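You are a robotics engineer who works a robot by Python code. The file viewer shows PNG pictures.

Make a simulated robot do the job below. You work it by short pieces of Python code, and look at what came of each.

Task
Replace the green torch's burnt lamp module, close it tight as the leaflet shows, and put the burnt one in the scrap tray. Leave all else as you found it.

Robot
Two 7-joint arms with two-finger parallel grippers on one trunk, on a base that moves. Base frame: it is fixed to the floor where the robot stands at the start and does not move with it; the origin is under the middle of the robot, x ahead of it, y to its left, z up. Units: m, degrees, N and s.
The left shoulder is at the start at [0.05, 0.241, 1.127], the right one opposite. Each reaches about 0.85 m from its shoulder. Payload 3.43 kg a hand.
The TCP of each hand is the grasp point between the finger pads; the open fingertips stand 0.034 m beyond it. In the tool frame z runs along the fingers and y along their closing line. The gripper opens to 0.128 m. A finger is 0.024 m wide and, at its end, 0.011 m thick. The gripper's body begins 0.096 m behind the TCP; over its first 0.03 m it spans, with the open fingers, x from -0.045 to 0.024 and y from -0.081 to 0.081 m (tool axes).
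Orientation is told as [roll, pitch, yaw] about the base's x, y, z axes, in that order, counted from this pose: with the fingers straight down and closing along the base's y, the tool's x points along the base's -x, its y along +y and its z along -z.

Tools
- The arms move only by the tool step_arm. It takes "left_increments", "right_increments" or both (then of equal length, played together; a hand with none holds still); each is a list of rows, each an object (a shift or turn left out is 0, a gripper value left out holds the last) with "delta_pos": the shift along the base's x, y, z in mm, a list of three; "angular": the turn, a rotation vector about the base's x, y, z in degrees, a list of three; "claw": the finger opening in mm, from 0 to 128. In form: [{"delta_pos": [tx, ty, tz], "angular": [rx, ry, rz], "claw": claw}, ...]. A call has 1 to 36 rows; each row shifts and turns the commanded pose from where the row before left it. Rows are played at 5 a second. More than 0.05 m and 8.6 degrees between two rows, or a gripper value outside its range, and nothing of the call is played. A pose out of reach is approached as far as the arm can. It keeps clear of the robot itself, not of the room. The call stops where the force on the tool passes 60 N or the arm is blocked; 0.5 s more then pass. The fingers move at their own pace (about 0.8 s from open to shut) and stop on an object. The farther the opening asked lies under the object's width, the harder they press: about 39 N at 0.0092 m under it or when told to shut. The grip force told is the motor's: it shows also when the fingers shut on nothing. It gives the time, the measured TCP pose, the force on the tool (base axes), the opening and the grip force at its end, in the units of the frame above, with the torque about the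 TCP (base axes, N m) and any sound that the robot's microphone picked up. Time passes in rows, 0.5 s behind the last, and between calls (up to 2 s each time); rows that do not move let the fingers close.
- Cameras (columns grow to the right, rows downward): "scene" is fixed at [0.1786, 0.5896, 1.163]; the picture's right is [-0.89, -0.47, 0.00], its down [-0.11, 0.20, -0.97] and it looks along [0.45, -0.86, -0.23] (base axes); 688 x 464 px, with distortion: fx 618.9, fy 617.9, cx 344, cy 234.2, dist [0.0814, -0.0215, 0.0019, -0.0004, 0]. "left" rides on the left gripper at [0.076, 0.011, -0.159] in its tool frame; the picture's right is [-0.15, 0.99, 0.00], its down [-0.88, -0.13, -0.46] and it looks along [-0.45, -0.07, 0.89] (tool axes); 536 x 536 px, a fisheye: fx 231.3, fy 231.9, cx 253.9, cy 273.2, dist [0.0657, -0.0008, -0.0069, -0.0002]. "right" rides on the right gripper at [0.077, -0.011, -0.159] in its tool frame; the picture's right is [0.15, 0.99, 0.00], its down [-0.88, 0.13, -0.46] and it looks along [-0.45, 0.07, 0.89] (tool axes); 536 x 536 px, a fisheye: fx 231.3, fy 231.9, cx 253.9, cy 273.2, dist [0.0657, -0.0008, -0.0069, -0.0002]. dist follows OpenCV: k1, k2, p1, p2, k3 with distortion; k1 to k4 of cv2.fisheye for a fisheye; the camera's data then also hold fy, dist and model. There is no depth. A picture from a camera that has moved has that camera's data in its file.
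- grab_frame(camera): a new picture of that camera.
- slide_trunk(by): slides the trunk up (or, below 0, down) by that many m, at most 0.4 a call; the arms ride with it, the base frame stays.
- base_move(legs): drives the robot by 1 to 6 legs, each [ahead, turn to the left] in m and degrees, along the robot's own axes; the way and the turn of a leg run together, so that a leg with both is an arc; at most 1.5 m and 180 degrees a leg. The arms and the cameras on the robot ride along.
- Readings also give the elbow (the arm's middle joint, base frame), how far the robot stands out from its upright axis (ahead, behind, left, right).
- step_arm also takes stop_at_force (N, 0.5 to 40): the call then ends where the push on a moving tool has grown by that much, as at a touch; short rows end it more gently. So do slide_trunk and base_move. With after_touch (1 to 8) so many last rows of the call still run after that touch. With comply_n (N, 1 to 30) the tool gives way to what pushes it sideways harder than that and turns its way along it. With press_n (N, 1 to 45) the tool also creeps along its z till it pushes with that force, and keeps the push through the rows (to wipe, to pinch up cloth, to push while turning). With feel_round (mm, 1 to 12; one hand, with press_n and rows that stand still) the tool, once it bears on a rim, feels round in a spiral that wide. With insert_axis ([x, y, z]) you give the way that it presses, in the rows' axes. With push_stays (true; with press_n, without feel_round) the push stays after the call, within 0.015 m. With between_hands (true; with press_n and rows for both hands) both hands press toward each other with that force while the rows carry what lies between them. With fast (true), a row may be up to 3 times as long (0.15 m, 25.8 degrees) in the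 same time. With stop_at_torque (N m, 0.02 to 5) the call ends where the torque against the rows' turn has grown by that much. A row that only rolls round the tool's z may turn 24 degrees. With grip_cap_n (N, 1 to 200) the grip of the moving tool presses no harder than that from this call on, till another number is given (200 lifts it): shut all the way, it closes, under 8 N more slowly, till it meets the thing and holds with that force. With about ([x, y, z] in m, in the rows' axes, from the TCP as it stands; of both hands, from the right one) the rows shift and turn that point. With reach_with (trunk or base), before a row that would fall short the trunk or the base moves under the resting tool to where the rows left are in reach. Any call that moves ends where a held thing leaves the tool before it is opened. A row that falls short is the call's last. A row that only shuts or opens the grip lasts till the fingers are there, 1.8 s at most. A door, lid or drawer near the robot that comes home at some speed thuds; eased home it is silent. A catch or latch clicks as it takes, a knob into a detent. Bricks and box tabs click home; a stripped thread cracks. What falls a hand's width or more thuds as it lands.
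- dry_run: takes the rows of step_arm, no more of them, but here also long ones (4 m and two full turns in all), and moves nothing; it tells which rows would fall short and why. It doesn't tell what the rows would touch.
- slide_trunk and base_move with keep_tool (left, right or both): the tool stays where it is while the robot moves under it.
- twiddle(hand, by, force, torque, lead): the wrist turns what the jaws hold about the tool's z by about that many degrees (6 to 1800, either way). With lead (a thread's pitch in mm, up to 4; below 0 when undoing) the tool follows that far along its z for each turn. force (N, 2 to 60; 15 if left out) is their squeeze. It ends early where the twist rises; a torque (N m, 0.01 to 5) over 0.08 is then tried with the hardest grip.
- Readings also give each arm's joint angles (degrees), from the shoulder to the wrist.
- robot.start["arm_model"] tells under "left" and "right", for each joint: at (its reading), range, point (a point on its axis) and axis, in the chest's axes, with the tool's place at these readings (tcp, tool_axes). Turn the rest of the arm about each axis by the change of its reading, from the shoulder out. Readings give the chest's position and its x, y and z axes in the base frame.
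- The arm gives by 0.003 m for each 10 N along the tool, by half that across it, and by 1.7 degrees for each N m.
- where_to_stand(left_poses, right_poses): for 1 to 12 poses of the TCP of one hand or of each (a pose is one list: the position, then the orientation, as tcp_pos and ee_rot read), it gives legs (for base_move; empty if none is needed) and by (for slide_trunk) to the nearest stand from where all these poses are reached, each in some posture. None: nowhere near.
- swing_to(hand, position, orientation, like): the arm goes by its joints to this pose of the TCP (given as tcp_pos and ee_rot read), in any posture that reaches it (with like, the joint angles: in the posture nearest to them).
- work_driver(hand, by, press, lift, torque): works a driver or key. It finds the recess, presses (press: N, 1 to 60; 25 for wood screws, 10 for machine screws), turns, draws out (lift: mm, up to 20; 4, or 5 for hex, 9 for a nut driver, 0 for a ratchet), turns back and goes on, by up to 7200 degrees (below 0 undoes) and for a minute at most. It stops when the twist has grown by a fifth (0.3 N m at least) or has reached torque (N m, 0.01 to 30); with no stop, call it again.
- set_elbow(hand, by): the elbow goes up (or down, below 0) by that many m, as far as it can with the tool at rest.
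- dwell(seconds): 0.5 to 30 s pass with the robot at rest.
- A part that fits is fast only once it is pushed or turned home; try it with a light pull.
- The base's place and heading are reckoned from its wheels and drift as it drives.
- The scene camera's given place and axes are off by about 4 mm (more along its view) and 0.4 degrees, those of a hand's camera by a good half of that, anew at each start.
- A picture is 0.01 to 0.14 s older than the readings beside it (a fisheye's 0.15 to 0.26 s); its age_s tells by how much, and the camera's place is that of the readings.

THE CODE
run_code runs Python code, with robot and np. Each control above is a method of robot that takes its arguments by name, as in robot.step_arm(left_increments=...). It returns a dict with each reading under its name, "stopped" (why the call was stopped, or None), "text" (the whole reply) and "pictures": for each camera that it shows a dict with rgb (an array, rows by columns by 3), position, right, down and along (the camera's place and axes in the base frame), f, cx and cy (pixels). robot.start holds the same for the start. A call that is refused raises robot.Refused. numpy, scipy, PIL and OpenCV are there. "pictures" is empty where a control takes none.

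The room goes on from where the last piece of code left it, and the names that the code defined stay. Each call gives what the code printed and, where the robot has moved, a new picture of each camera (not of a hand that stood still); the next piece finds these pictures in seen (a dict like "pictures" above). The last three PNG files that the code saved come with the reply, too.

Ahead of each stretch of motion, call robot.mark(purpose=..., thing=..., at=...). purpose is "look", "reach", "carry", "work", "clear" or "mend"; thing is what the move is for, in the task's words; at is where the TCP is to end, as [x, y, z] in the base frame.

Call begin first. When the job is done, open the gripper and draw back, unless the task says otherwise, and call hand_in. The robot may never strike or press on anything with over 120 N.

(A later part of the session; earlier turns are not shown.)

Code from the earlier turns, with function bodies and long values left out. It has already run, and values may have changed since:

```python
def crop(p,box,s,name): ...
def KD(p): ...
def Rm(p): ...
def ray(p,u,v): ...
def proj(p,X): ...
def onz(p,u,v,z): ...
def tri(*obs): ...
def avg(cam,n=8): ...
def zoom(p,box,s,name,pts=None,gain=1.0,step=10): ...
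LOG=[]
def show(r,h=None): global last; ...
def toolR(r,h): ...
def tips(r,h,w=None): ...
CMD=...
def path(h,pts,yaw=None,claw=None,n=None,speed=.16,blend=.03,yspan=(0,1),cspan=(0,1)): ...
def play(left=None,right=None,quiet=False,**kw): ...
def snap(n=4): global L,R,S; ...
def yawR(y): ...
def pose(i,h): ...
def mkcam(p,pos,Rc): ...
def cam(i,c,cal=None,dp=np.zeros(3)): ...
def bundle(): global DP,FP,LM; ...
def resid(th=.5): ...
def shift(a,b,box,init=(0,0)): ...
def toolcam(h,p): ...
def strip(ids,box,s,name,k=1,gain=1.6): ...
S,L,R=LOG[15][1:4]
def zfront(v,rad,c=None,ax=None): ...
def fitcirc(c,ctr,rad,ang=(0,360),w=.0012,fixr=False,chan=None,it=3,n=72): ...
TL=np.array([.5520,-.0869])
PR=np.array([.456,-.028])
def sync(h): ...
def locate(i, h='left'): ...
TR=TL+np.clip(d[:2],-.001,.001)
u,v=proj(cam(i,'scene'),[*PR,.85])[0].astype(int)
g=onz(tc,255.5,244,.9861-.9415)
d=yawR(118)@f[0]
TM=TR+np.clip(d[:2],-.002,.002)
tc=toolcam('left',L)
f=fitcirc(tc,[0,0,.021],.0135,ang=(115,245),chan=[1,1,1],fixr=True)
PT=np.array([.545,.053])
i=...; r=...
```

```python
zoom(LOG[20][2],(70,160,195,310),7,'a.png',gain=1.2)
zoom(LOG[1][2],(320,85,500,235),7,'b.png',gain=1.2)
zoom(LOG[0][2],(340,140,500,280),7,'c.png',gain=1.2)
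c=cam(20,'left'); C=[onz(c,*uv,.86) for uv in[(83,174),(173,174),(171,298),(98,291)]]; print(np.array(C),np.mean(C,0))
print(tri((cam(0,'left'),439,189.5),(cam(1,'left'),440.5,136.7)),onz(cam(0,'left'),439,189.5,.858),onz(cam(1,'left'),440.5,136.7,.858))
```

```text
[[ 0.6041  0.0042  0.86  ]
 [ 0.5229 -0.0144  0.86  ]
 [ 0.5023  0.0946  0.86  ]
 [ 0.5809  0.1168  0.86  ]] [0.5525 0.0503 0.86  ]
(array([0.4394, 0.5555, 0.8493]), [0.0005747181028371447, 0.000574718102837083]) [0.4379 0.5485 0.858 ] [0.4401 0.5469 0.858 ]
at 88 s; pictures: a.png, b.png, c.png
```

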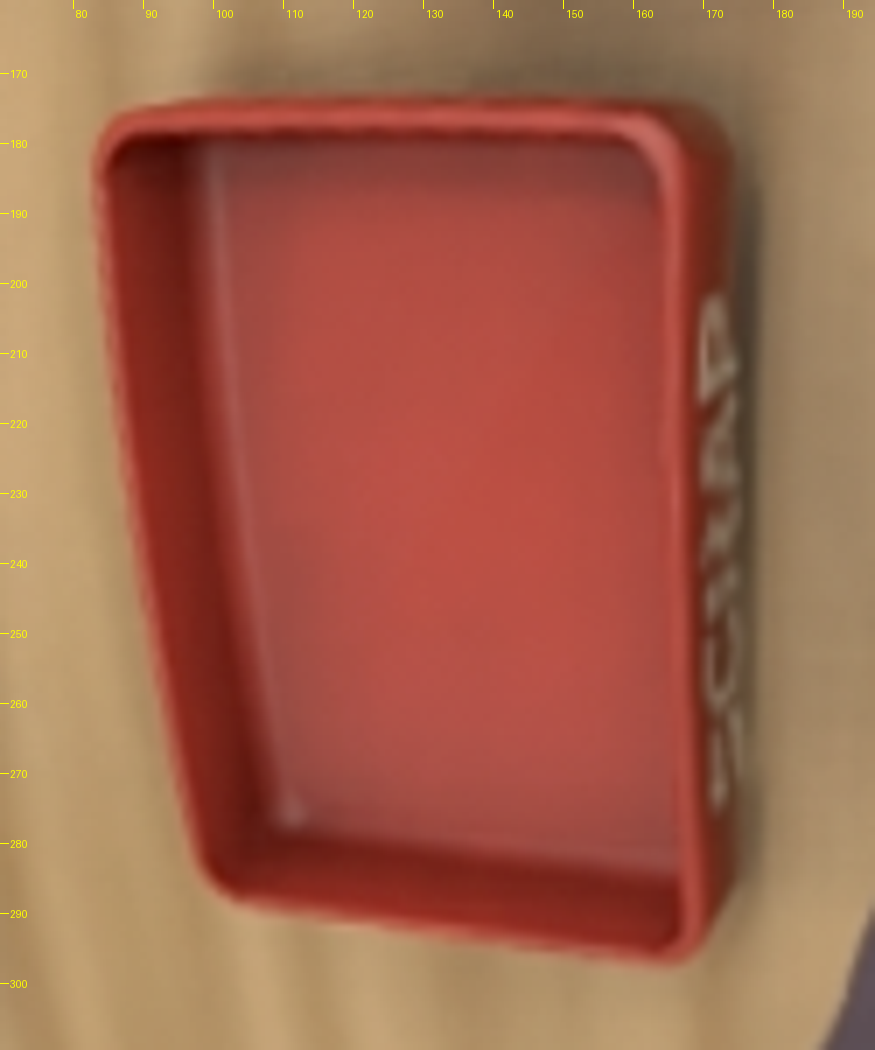

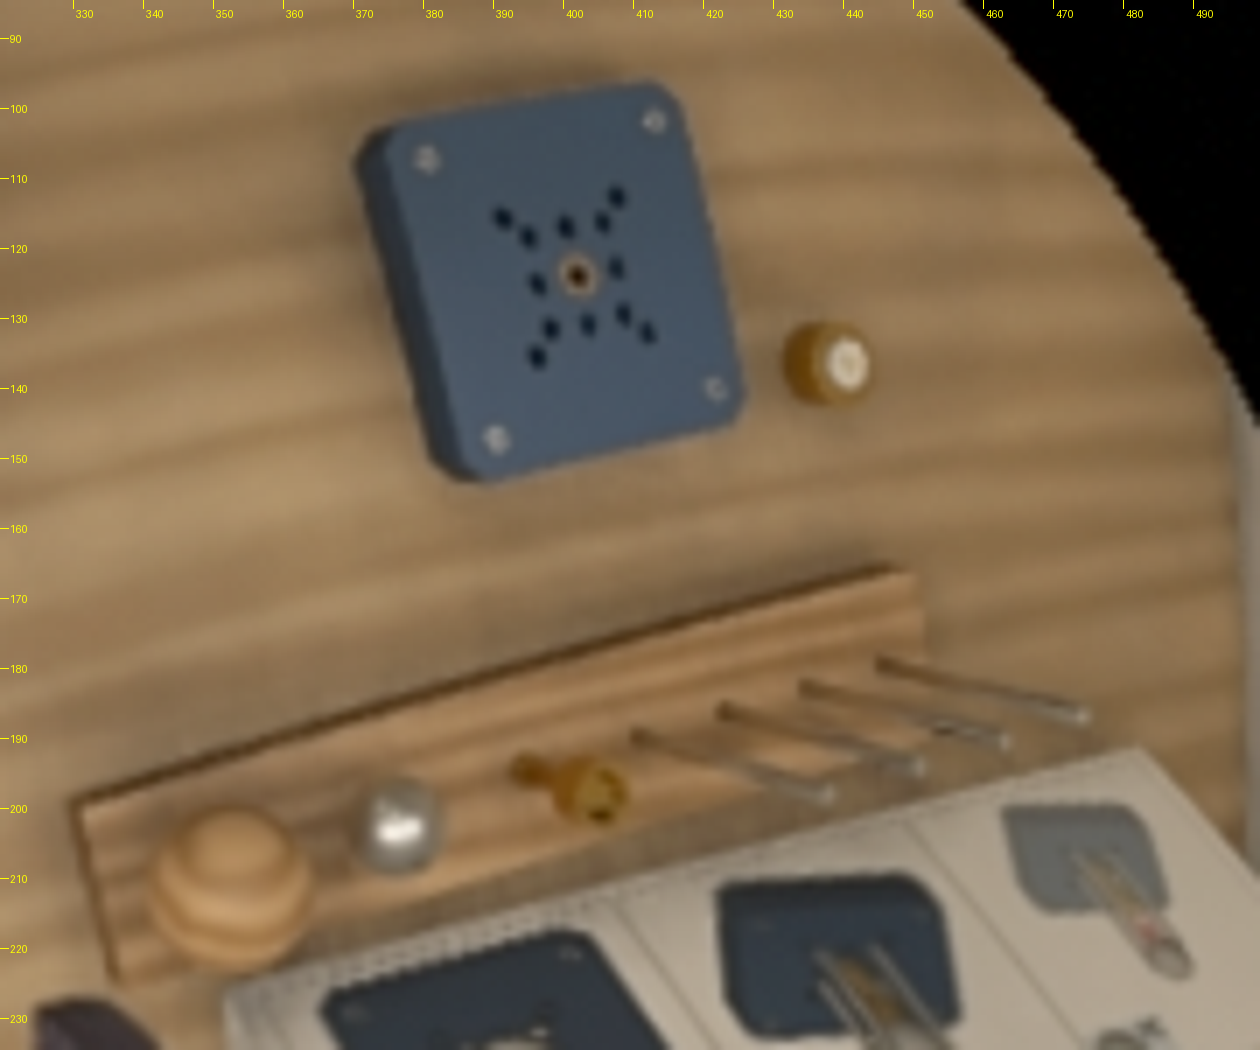

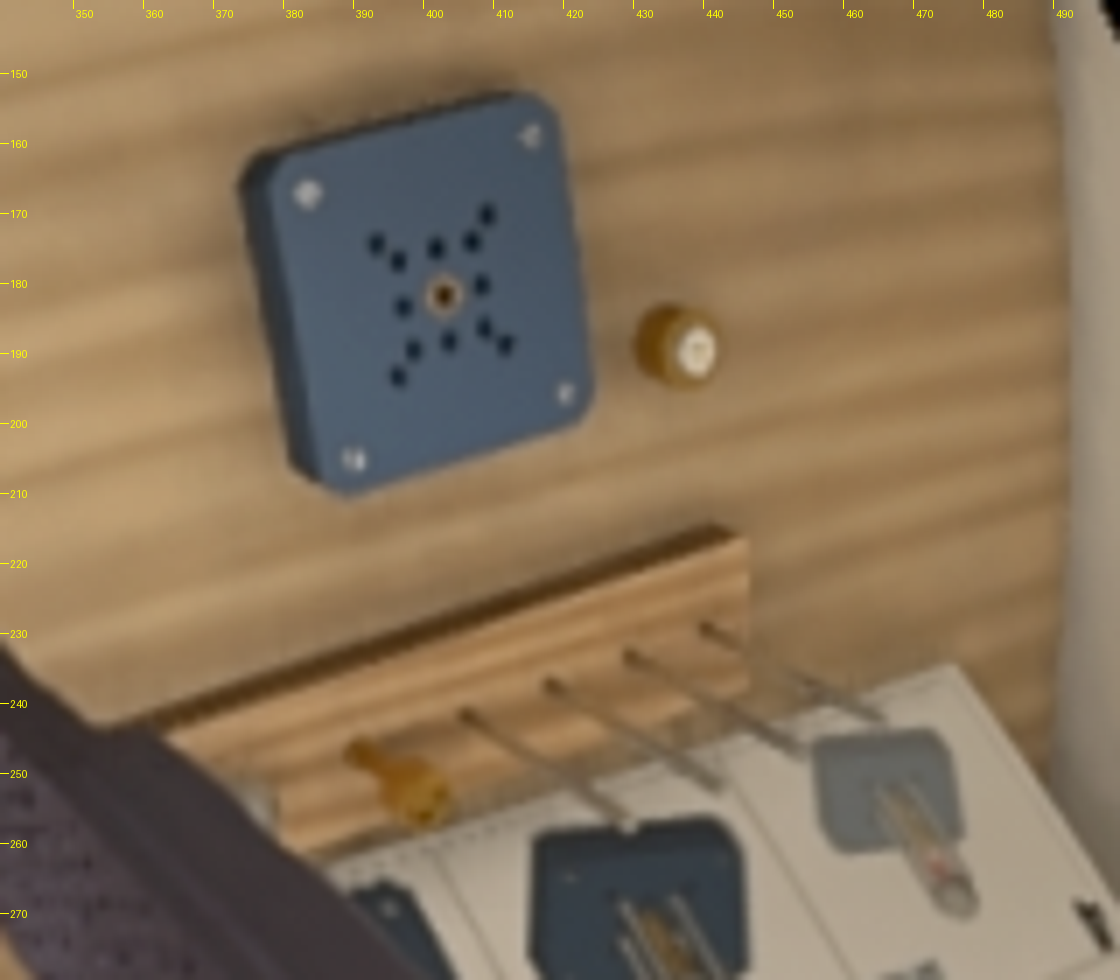

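```python
C=[onz(c,*uv,.86) for uv in[(82.5,175),(168,175),(169.5,298),(98,288)]]; PT=np.mean(C,0)[:2]; print(np.array(C),PT)
print('rods',tri((cam(0,'left'),429.5,257.5),(cam(1,'left'),437.5,198)),tri((cam(0,'left'),466,242),(cam(1,'left'),474,186.7)),onz(cam(1,'left'),410.5,189.7,.85),onz(cam(1,'left'),445.5,179.3,.85))
print('ball',onz(cam(1,'left'),352.5,211.5,.875))
r=play(path('left',[[.552,-.01,.99],[*PT,.95],[*PT,.885]],yaw=103,n=10,blend=.05))
r=play([dict(delta_pos=[0,0,-1.5])]*7,stop_at_force=2.5)
sync('left'); CMD['left']['p'][:2]=PT; i=snap(2); print(i)
zoom(L,(175,165,335,325),6,'a.png',gain=1.2)
```

```text
[[ 0.6045  0.0051  0.86  ]
 [ 0.5266 -0.0126  0.86  ]
 [ 0.5037  0.0952  0.86  ]
 [ 0.5808  0.1129  0.86  ]] [0.5539 0.0502]
rods (array([0.5636, 0.4621, 0.9499]), [0.000807094314118747, 0.0008070943141186691]) (array([0.542 , 0.5784, 0.9417]), [0.0008866892109750578, 0.00088668921097513]) [0.5642 0.4655 0.85  ] [0.5402 0.5737 0.85  ]
ball [0.5985 0.306  0.875 ]
left cmd [0.5539 0.0502 0.885 ] 103.0 read-cmd mm [ 0.1062  0.5446 -0.8   ]
clock: 90.0
left_tcp_pos: [0.554, 0.0507, 0.8842]
left_ee_rot: [-0.2, -0.4, 103.1]
left_wrist_force: [-0.7, -0.9, -1.5]
left_torque: [0.01, -0.01, 0.03]
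left_gripper_width: 0.0273
left_gripper_force: 10.1
left_joint angles: [114.8, 15.2, -120.9, 99.4, -68.1, 64.7, -4.1]
left_elbow: [0.4569, 0.3032, 1.2432]
left joints allow a turn about the tool's z of: [170.0, -190.0]
robot x, y, heading: [0.122, 0.0019, -0.2]
chest position: [0.1257, 0.0009, 1.1256]
left cmd [0.5539 0.0502 0.8745] 103.0 read-cmd mm [0.3062 0.3446 6.7   ]
clock: 91.4
left_tcp_pos: [0.5542, 0.0505, 0.8812]
left_ee_rot: [-0.1, -0.4, 103.1]
left_wrist_force: [-0.4, -0.4, 0.7]
left_torque: [0.0, 0.0, 0.03]
left_gripper_width: 0.0273
left_gripper_force: 11.4
left_joint angles: [114.5, 15.2, -121.0, 99.7, -68.5, 64.4, -3.8]
left_elbow: [0.4571, 0.3048, 1.2421]
left joints allow a turn about the tool's z of: [170.0, -190.0]
robot x, y, heading: [0.122, 0.0019, -0.2]
chest position: [0.1256, 0.0009, 1.1256]
stopped in row 5 (left hand): the force on the tool changed by as much as was asked; the commanded pose now lies on the row's line, as far along as the tool got
STOPPED stopped in row 5 (left hand): the force on the tool changed by as much as was asked; the commanded pose now lies on the row's line, as far along as the tool got
sync [0.554  0.0508 0.8813]
28
at 91 s; pictures: scene, left, a.png
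```

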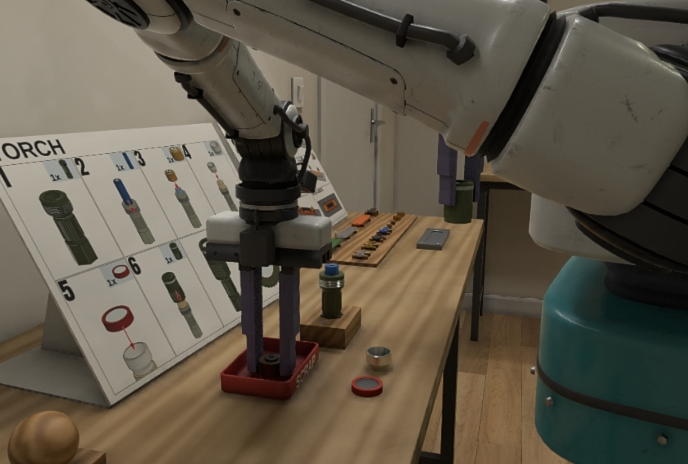

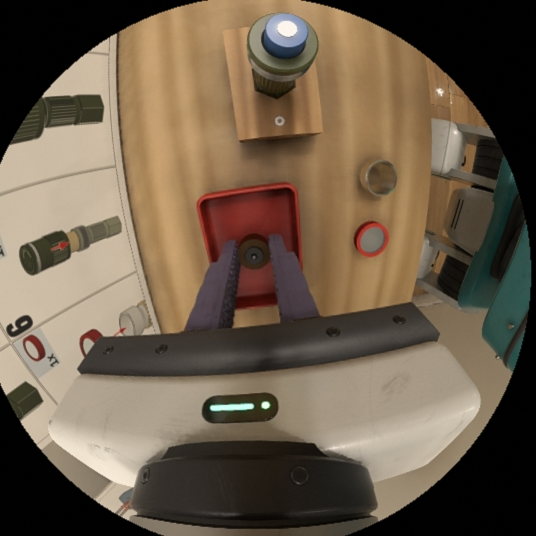

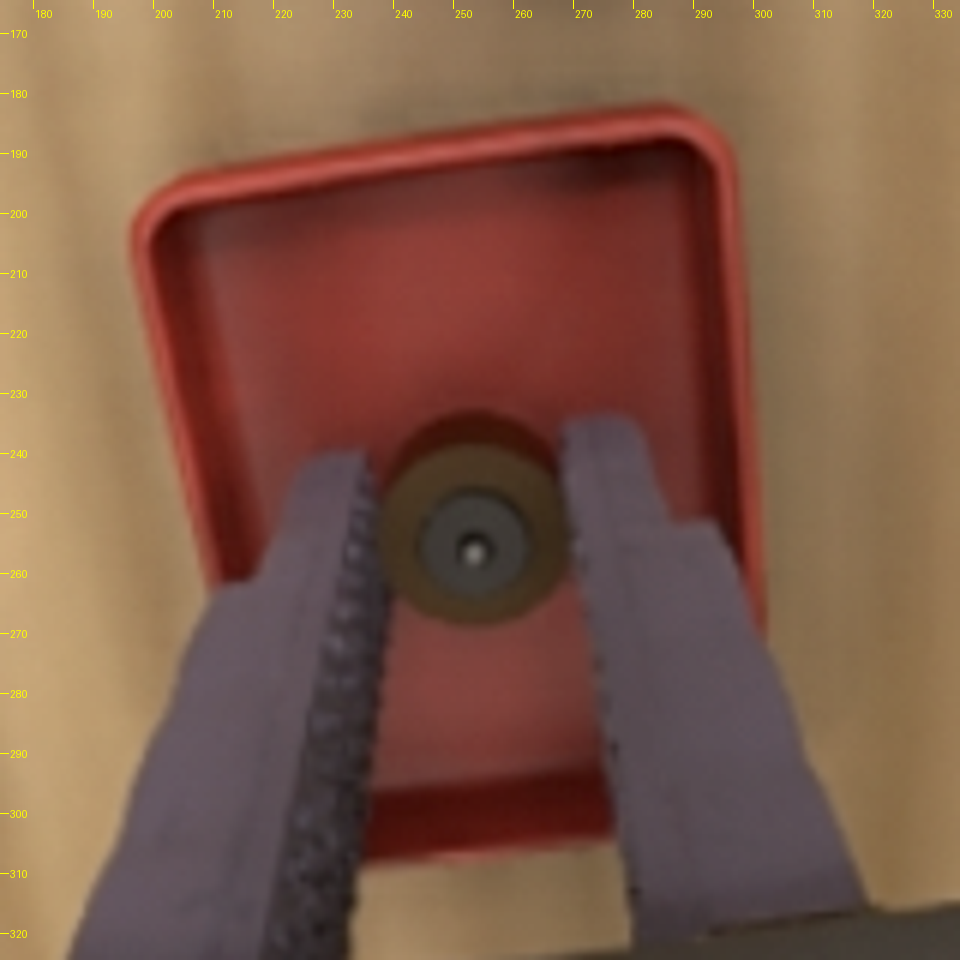

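```python
def tilt(i,h='left'):
    z=pose(i,h)[1][:,2]; return np.degrees(np.cross(z,[0,0,-1.]))  # turn that makes the tool upright
for k in range(16,29): print(k,tilt(k))
def addtilt(rows,t):
    for row in rows:
        a=np.array(row.get('angular',[0,0,0.]))+np.array([t[0],t[1],0])/len(rows); row['angular']=[float(x) for x in a]
    return rows
PS=np.array([.439,.548])
rows=addtilt(path('left',[[*PT,.945],[.47,.25,.96],[*PS,.96],[*PS,.915]],yaw=118,claw=48,n=17,blend=.04,cspan=(.2,.6)),np.mean([tilt(k) for k in(26,27,28)],0))
d=robot.dry_run(left_increments=rows+[dict(delta_pos=[0,0,-40])]); print(d['text'])
if 'every row' in d['text']:
    robot.mark(purpose='clear',thing="burnt lamp module",at=[*PT,.945])
    r=play([dict(claw=37)])
    rows=addtilt(path('left',[[*PT,.945],[.47,.25,.96],[*PS,.96],[*PS,.915]],yaw=118,claw=48,n=17,blend=.035,cspan=(.2,.6)),np.mean([tilt(k) for k in(26,27,28)],0))
    robot.mark(purpose='reach',thing="new lamp module",at=[*PS,.877])
    r=play(rows)
    i=snap(4); print(i,tilt(i))
    zoom(L,(195,180,315,300),9,'b.png',gain=1.2)
```

```text
16 [0.0152 0.0387 0.    ]
17 [ 0.013  -0.0302  0.    ]
18 [0.0521 0.0154 0.    ]
19 [-0.0088 -0.0772 -0.    ]
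20 [0.0699 0.0144 0.    ]
21 [-0.028  -0.0679 -0.    ]
22 [-0.0511 -0.0029 -0.    ]
23 [-0.0386 -0.0106 -0.    ]
24 [-0.1051 -0.0878 -0.    ]
25 [-0.2626 -0.1468 -0.    ]
26 [-0.2601 -0.0633 -0.    ]
27 [-0.2789 -0.0138 -0.    ]
28 [-0.3547 -0.0282 -0.    ]
every row is in reach
left cmd [0.5539 0.0502 0.8813] 103.0 read-cmd mm [0.3062 1.4446 0.4512]
clock: 92.0
left_tcp_pos: [0.5542, 0.0516, 0.8818]
left_ee_rot: [-0.1, -0.4, 103.1]
left_wrist_force: [-0.5, 0.3, 0.2]
left_mean force: [-0.11, -0.03, 0.07]
left_torque: [-0.03, 0.04, 0.0]
left_gripper_width: 0.0374
left_gripper_force: 0.1
left_joint angles: [114.4, 15.0, -121.0, 99.4, -68.4, 64.4, -3.8]
left_elbow: [0.4542, 0.3016, 1.2425]
left joints allow a turn about the tool's z of: [170.0, -190.0]
robot x, y, heading: [0.122, 0.0019, -0.2]
chest position: [0.1256, 0.0009, 1.1256]
left cmd [0.439 0.548 0.915] 118.0 read-cmd mm [0.1 0.2 0.9]
clock: 95.8
left_tcp_pos: [0.4391, 0.5482, 0.9159]
left_ee_rot: [0.1, 0.2, 118.2]
left_wrist_force: [-0.2, 0.1, 0.5]
left_torque: [-0.01, 0.02, 0.02]
left_gripper_width: 0.0463
left_gripper_force: 0.2
left_joint angles: [128.8, 102.2, -117.2, 104.3, -94.5, 102.4, -58.1]
left_elbow: [0.1426, 0.5492, 1.0888]
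left joints allow a turn about the tool's z of: [110.0, -230.0]
robot x, y, heading: [0.122, 0.0019, -0.2]
chest position: [0.1256, 0.0009, 1.1256]
29 [0.2735 0.0125 0.    ]
at 96 s; pictures: scene, left, b.png
```

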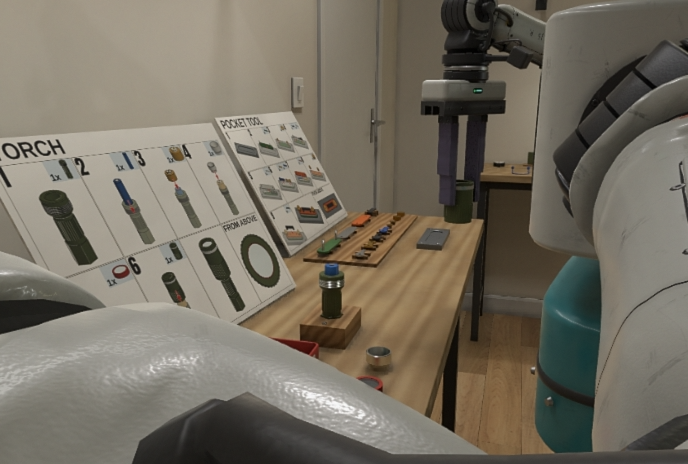

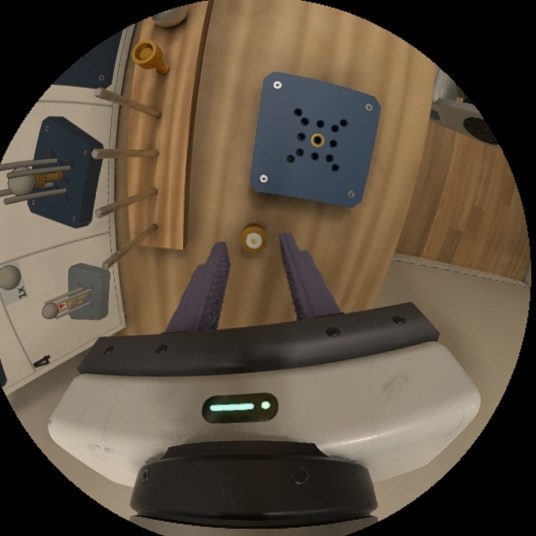

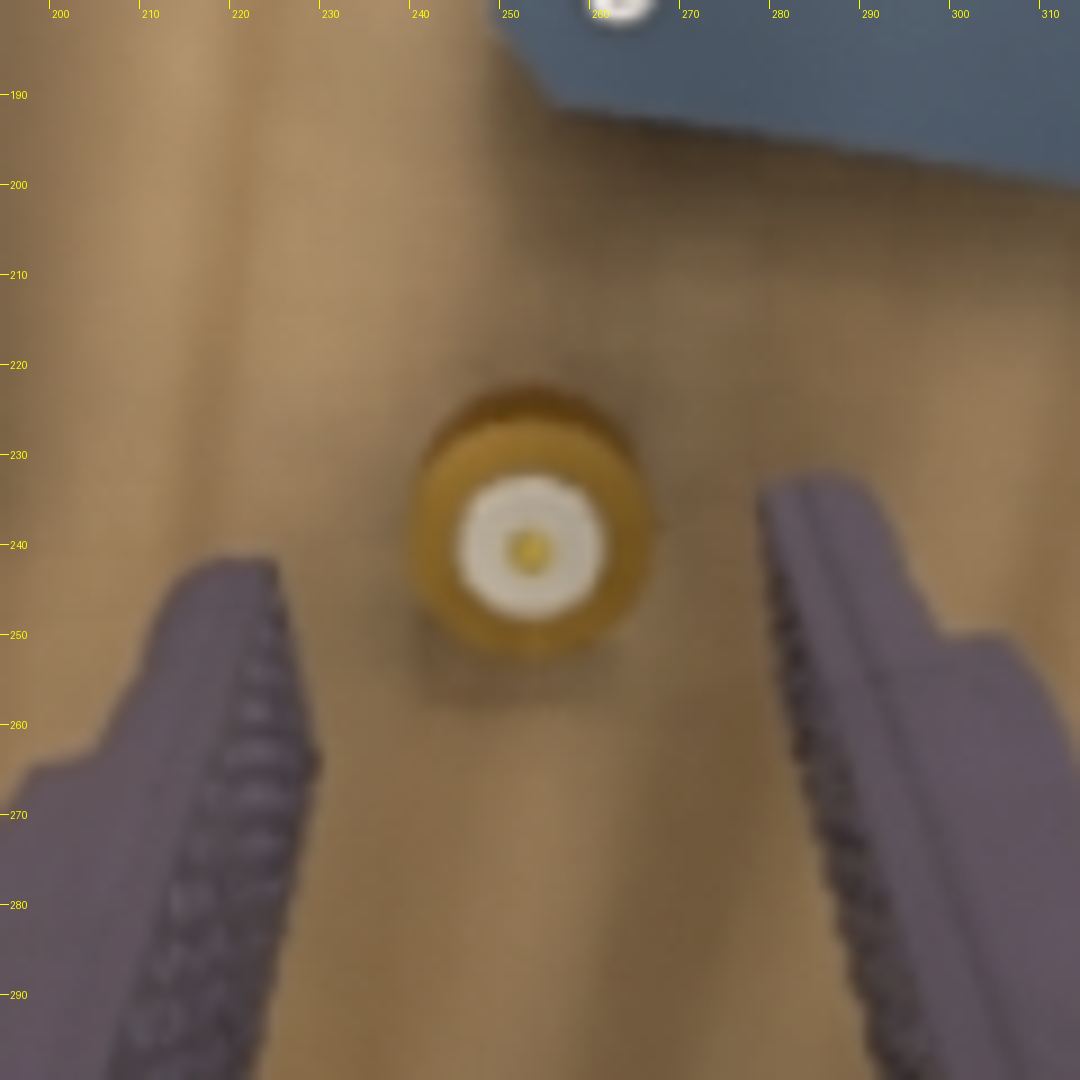

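```python
tc=toolcam('left',L); zt=pose(i,'left')[0][2]-.8577
g=onz(tc,253.6,240.2,zt); f=fitcirc(tc,g,.008,chan=[-.3,-.5,-1]); print(f[0]*1000,f[1:3])
d=pose(i,'left')[1]@f[0]; PS2=PS+d[:2]; print(PS2)
r=play(addtilt(path('left',[[*PS2,.8768]],claw=38,n=5),[.28,.03])+[dict(claw=14)])
i=snap(4); print(i,tilt(i))
tc=toolcam('left',L); f=fitcirc(tc,[0,0,.019],.008,chan=[-.3,-.5,-1]); print(f[0]*1000,f[1:3])
strip([28,i],(215,205,295,285),9,'b.png',k=2,gain=1.4)
```

```text
[ 0.2163 -0.0463 57.5425] (np.float64(0.008042336165403514), 0.1527585821876536)
[0.4392 0.5476]
left cmd [0.4392 0.5476 0.8768] 118.0 read-cmd mm [-0.7557  0.6433  1.7   ]
clock: 98.7
left_tcp_pos: [0.4384, 0.5482, 0.8785]
left_ee_rot: [0.2, 0.1, 118.2]
left_wrist_force: [0.0, 0.3, 0.0]
left_torque: [0.05, -0.01, -0.01]
left_gripper_width: 0.0272
left_gripper_force: 11.6
left_joint angles: [124.9, 102.8, -120.5, 104.4, -96.0, 95.5, -58.3]
left_elbow: [0.1388, 0.545, 1.0875]
left joints allow a turn about the tool's z of: [110.0, -230.0]
robot x, y, heading: [0.122, 0.0019, -0.2]
chest position: [0.1256, 0.0009, 1.1256]
30 [ 0.183  -0.1409  0.    ]
[ 0.4107  0.3769 19.    ] (np.float64(0.008034557973236968), 0.12521723195570203)
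at 99 s; pictures: scene, left, b.png
```

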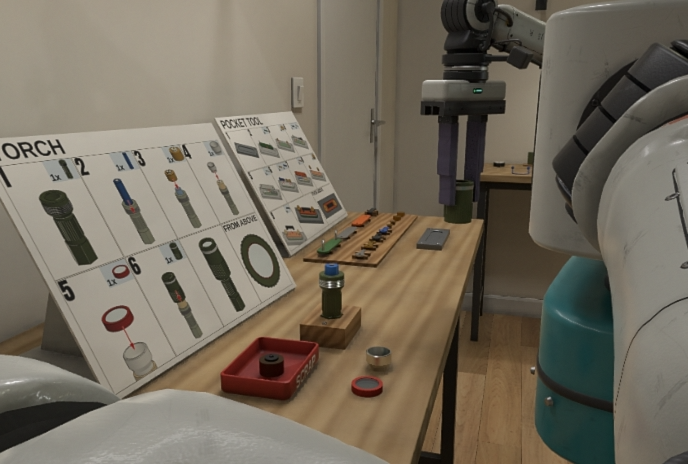

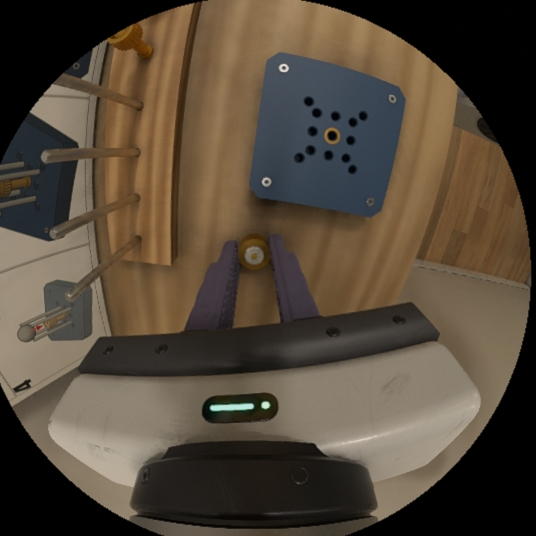

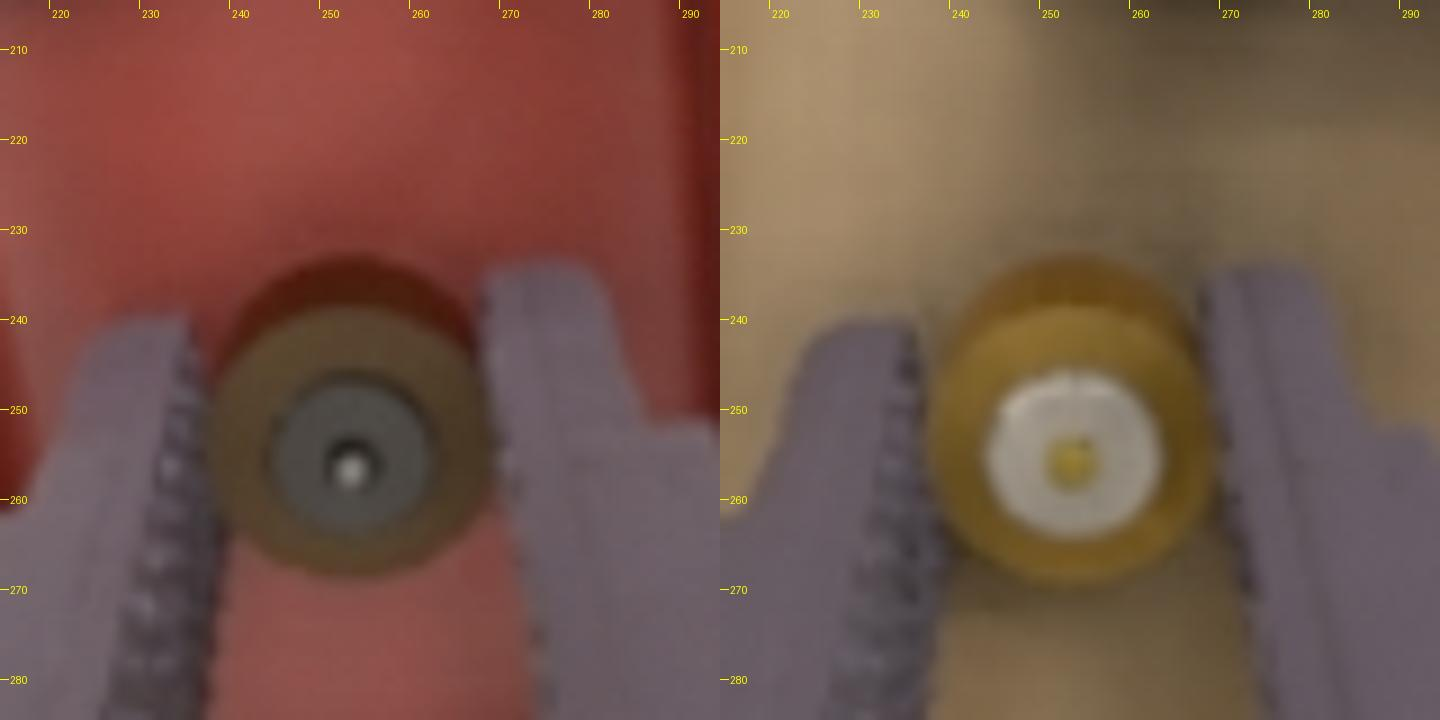

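```python
T0=np.array([.5514,-.0868])
robot.mark(purpose='carry',thing="new lamp module",at=[*T0,.9625])
rows=path('left',[[*PS2,.965],[.46,.27,.99],[*T0,1.012],[*T0,.982]],n=19,blend=.04)
d=robot.dry_run(left_increments=rows+[dict(delta_pos=[0,0,-20])]); print(d['text'])
if 'every row' in d['text']:
    r=play(rows+[{}])
    i=snap(6); print(i,tilt(i),locate(i))
    strip([27,i],(300,225,362,305),12,'a.png')
    strip([27,i],(215,185,295,285),9,'b.png',k=2,gain=1.4)
    strip([26,27,i],(385,230,445,295),9,'c.png',k=3,gain=1.4)
```

```text
every row is in reach
left cmd [ 0.5514 -0.0868  0.982 ] 118.0 read-cmd mm [-0.3  2.7 -1.2]
clock: 103.0
left_tcp_pos: [0.5511, -0.0841, 0.9808]
left_ee_rot: [-0.1, 0.0, 118.1]
left_wrist_force: [-0.2, -0.8, -0.6]
left_torque: [0.02, -0.01, -0.02]
left_gripper_width: 0.0272
left_gripper_force: 11.3
left_joint angles: [115.2, -4.3, -104.6, 75.8, -61.3, 81.6, 12.9]
left_elbow: [0.4553, 0.1982, 1.251]
left joints allow a turn about the tool's z of: [190.0, -160.0]
robot x, y, heading: [0.122, 0.0019, -0.2]
chest position: [0.1256, 0.0009, 1.1256]
31 [-0.0452  0.0007  0.    ] (array([ 0.5504, -0.0849,  0.9809]), (np.float64(256.87353771682126), np.float64(197.92547398144416)))
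at 103 s; pictures: scene, left, a.png, b.png, c.png
```

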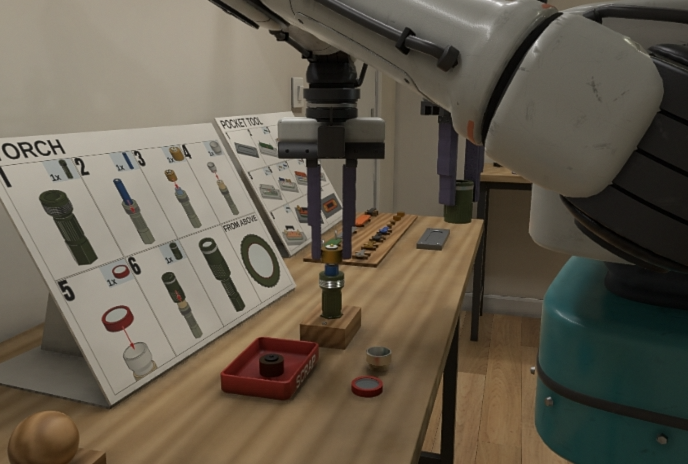

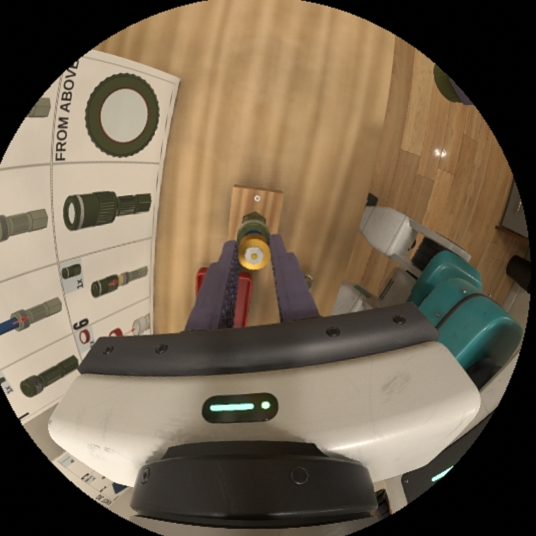

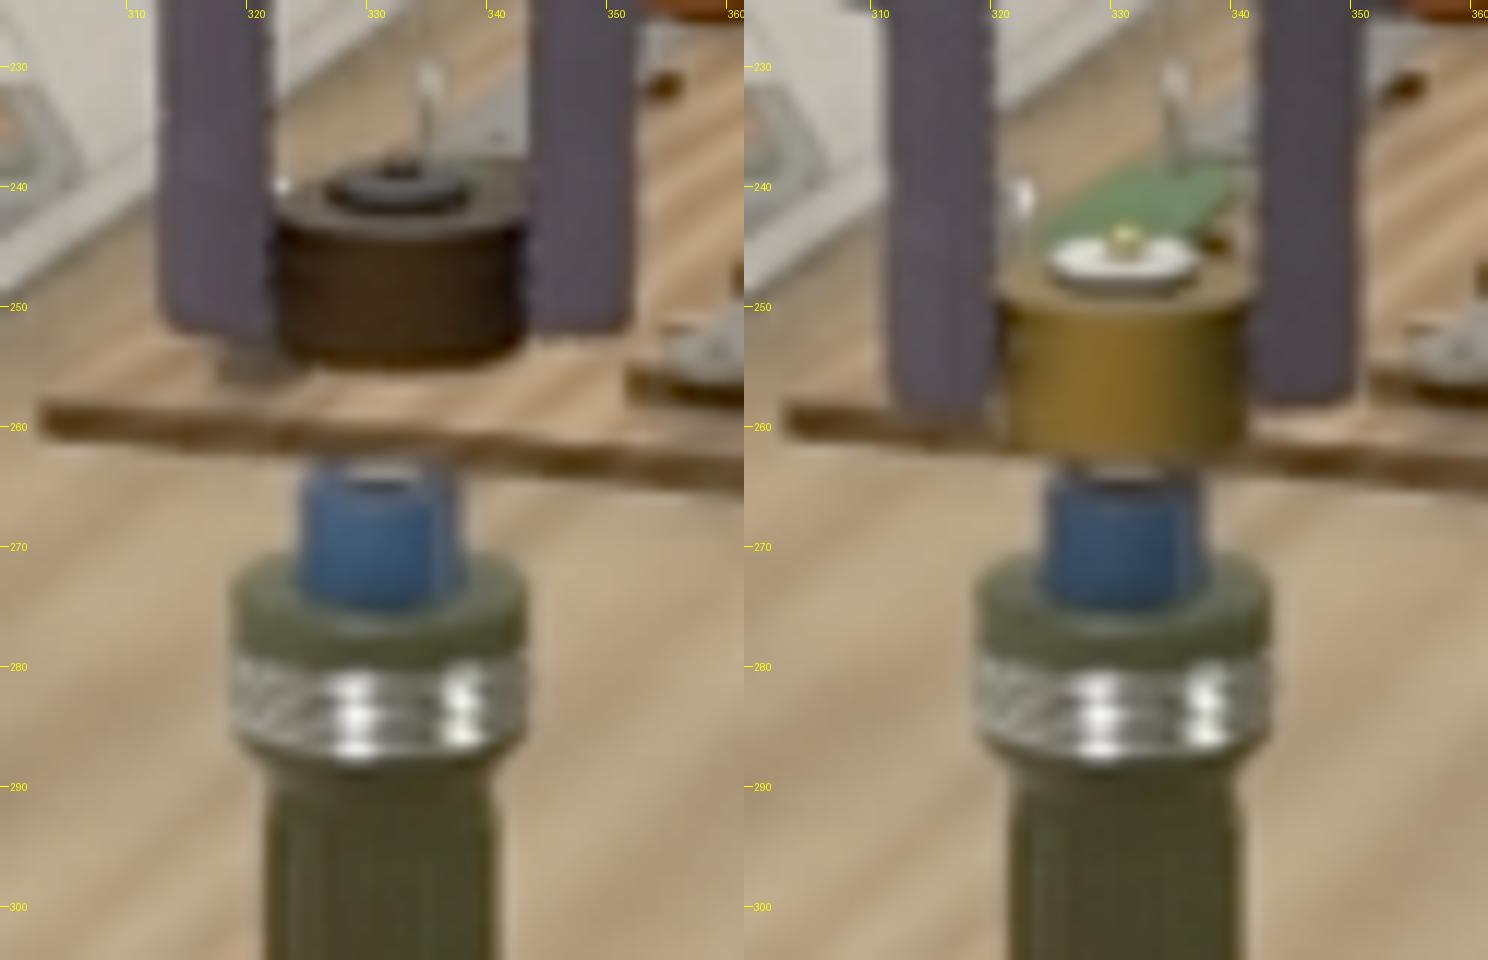

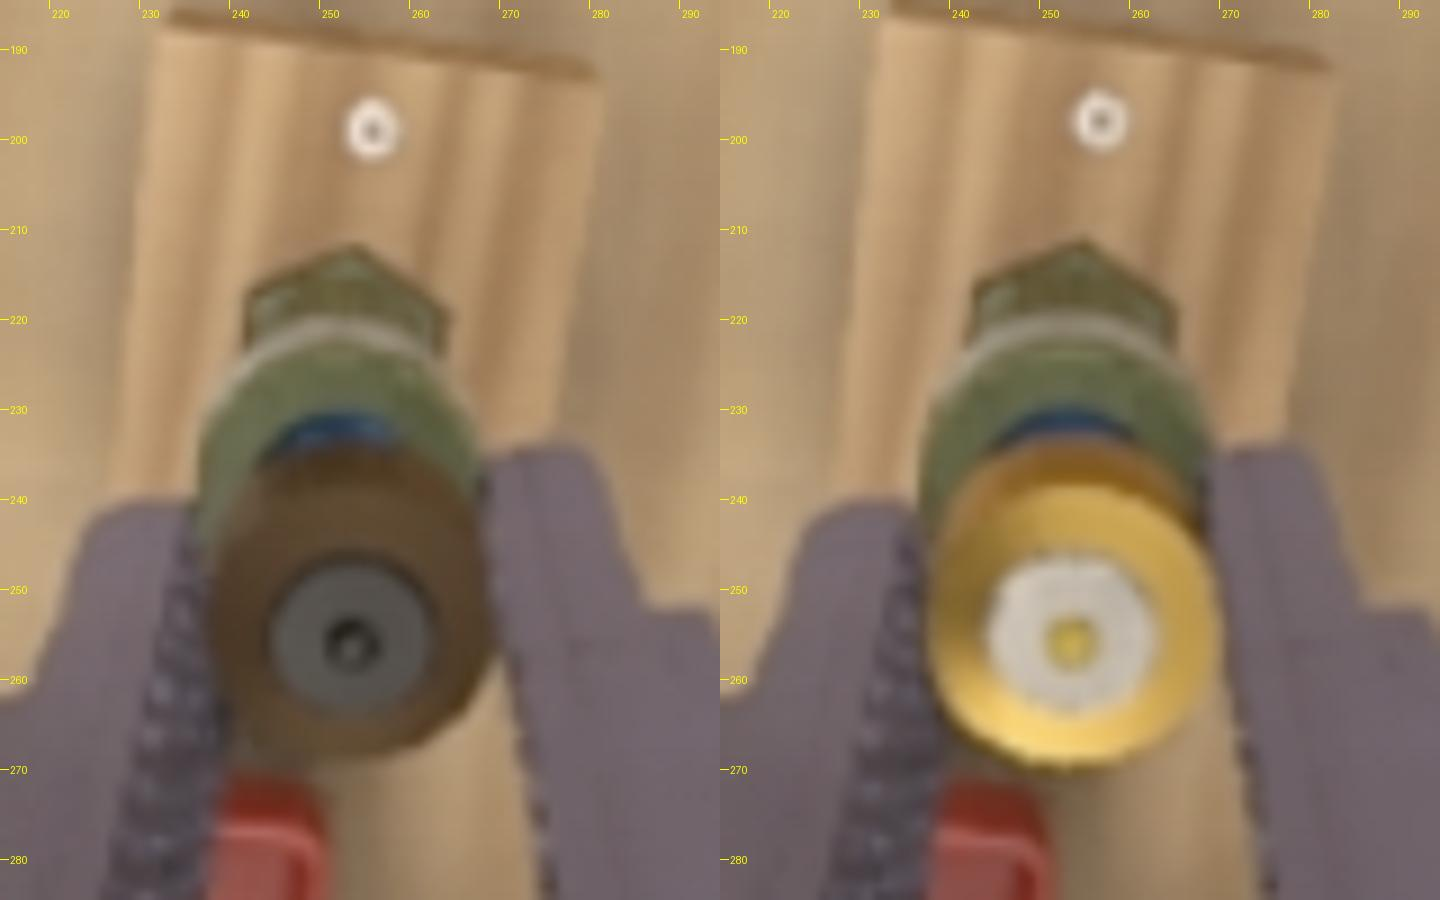

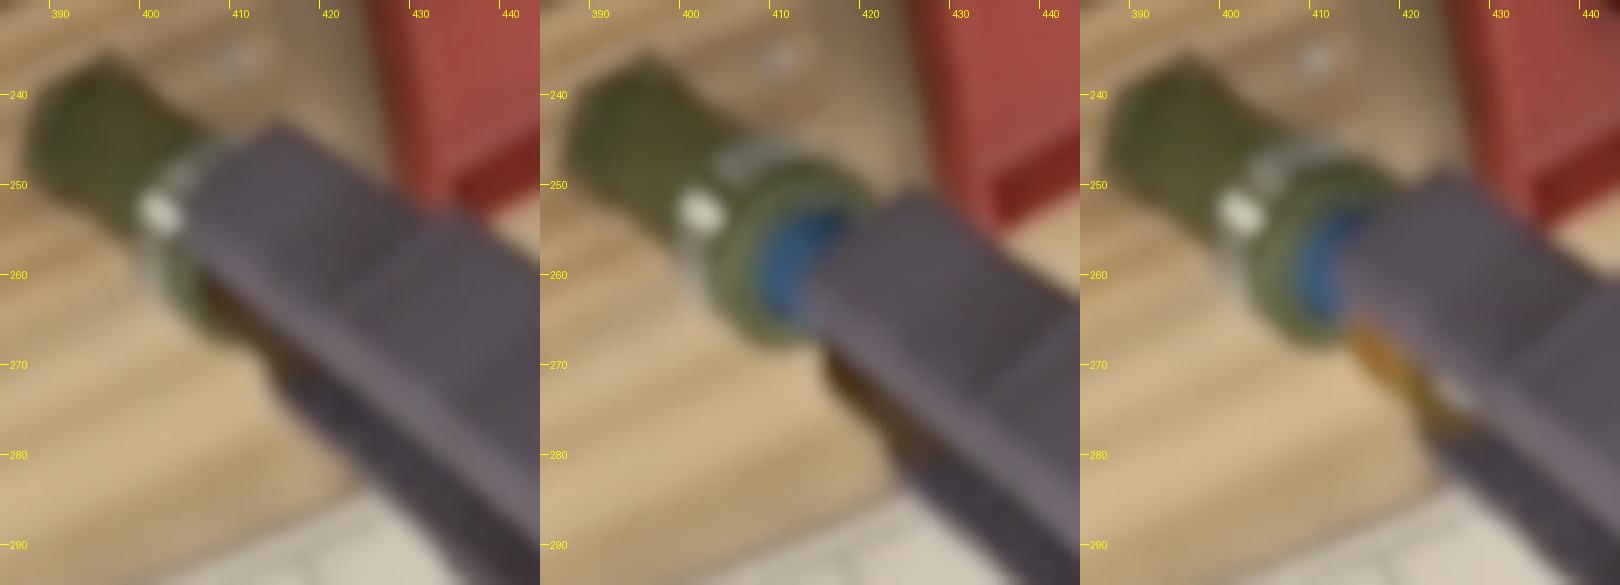

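```python
def bodyrel(i,z=None):
    z=pose(i,'left')[0][2] if z is None else z
    tc=toolcam('left',LOG[i][2]); 
    f=fitcirc(tc,[0,0,z-.9258],.0093,ang=(-45,50),chan=[.7,.3,-1],fixr=True,w=.002,it=4); return f[0]*1000,f[2]
for k in(27,31):
    b=bodyrel(k); print(k,b,locate(k)[0]+pose(k,'left')[1]@b[0]/1000)
c=cam(28,'left'); g=onz(c,287.3,29.3,.939); print(g, onz(c,279.7,120.7,LM['screw'][2]),LM['screw'])
for k in(21,22,23,25,26,27,31):
    z=pose(k,'left')[0][2]; tc=toolcam('left',LOG[k][2]); f=fitcirc(tc,[0,0,z-.9205],.016,ang=(-50,55),chan=[.5,-.3,.8],fixr=True,w=.002,it=4); print(k,f[0]*1000,f[2],locate(k)[0]+pose(k,'left')[1]@f[0])
```

```text
27 (array([-0.2478, -1.1813, 64.1509]), 0.15434619251365433) [ 0.5513 -0.087   0.9258]
31 (array([ 2.8118, -0.2378, 55.0975]), 0.17364288059540806) [ 0.5519 -0.0872  0.9258]
[ 0.5511 -0.0848  0.939 ] [ 0.5445 -0.0552  0.8682] [ 0.5449 -0.0558  0.8682]
21 [ 0.2659  0.3498 83.9021] 0.1769571125818039 [ 0.5515 -0.0868  0.9205]
22 [ 0.8479 -0.054  61.1021] 0.25064515076679433 [ 0.5521 -0.0867  0.9205]
23 [-0.3907 -0.647  79.2958] 0.4391173609910484 [ 0.5522 -0.0865  0.9205]
25 [-1.1418 -0.7745 65.6207] 0.5034281442752739 [ 0.553  -0.084   0.9205]
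26 [ 0.8747 -1.0191 42.8   ] 0.16358336351587013 [ 0.5517 -0.0869  0.9205]
27 [-0.5637 -1.3491 69.4509] 0.17549047528380657 [ 0.5513 -0.0867  0.9205]
31 [ 2.3437 -0.1452 60.3975] 0.16662002259512607 [ 0.5516 -0.0869  0.9205]
at 103 s; pictures: none, as the robot has not moved
```

```python
T1=T0+[.0013,-.0019]
r=play(path('left',[[*T1,.978]],n=3))
i=snap(4); print(i,tilt(i),locate(i),bodyrel(i))
def ringrel(k):
    z=pose(k,'left')[0][2]; tc=toolcam('left',LOG[k][2]); f=fitcirc(tc,[0,0,z-.9205],.016,ang=(-50,55),chan=[.5,-.3,.8],fixr=True,w=.002,it=4); return f[0]*1000,f[2]
print(ringrel(i))
strip([31,i],(300,225,362,305),12,'a.png')
strip([31,i],(215,185,295,285),9,'b.png',k=2,gain=1.4)
```

```text
left cmd [ 0.5527 -0.0887  0.978 ] 118.0 read-cmd mm [-0.5  1.8 -0.1]
clock: 103.9
left_tcp_pos: [0.5522, -0.0869, 0.9779]
left_ee_rot: [-0.1, 0.0, 118.1]
left_wrist_force: [0.0, 0.4, -1.6]
left_torque: [0.01, 0.0, 0.01]
left_gripper_width: 0.0272
left_gripper_force: 10.9
left_joint angles: [114.8, -4.8, -104.8, 75.2, -61.5, 81.4, 12.7]
left_elbow: [0.4566, 0.1936, 1.2509]
left joints allow a turn about the tool's z of: [190.0, -150.0]
robot x, y, heading: [0.122, 0.0019, -0.2]
chest position: [0.1257, 0.0009, 1.1256]
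code26:19: RuntimeWarning: invalid value encountered in divide
  E=np.array(E); Wt=np.minimum(1,np.array(Wt)/np.median(Wt))
Traceback (most recent call last):
  File "code40", line 4, in <module>
    i=snap(4); print(i,tilt(i),locate(i),bodyrel(i))
                                         ~~~~~~~^^^
  File "code39", line 5, in bodyrel
    f=fitcirc(tc,[0,0,z-.9258],.0093,ang=(-45,50),chan=[.7,.3,-1],fixr=True,w=.002,it=4); return f[0]*1000,f[2]
  File "code26", line 20, in fitcirc
    s=least_squares(lambda q:np.r_[Wt*(np.linalg.norm(E-q[:2],axis=1)-q[2])*1000,(q[2]-rad)*(1e5 if fixr else 1)],x,loss='soft_l1' if not fixr else 'linear',f_scale=.1,x_scale=.001); x=s.x
ValueError: Residuals are not finite in the initial point.
at 104 s; pictures: scene, left
```

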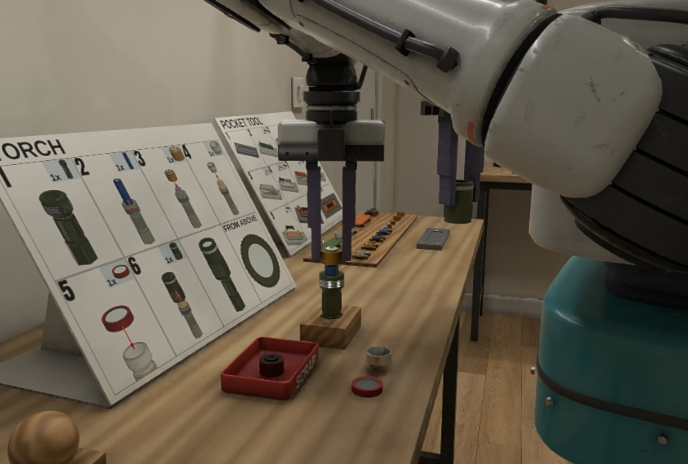

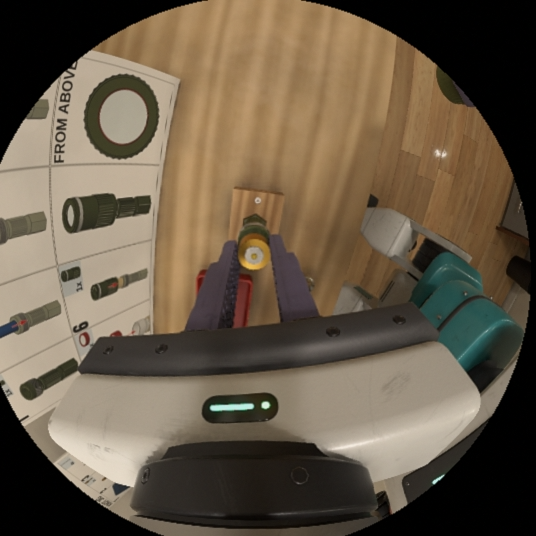

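```python
def ringrel(k):
    z=pose(k,'left')[0][2]; tc=toolcam('left',LOG[k][2]); f=fitcirc(tc,[0,0,z-.9205],.016,ang=(-50,55),chan=[.5,-.3,.8],fixr=True,w=.002,it=4); return f[0]*1000,f[2]
print(i,tilt(i),locate(i),ringrel(i))
strip([31,i],(300,225,362,305),12,'a.png')
strip([31,i],(215,185,295,285),9,'b.png',k=2,gain=1.4)
```

```text
32 [-0.0031  0.0085  0.    ] (array([ 0.5517, -0.0863,  0.9782]), (np.float64(257.5426070038911), np.float64(199.84280155642026))) (array([ 0.4762,  0.5426, 57.6689]), 0.2157700003635498)
at 104 s; pictures: a.png, b.png
```

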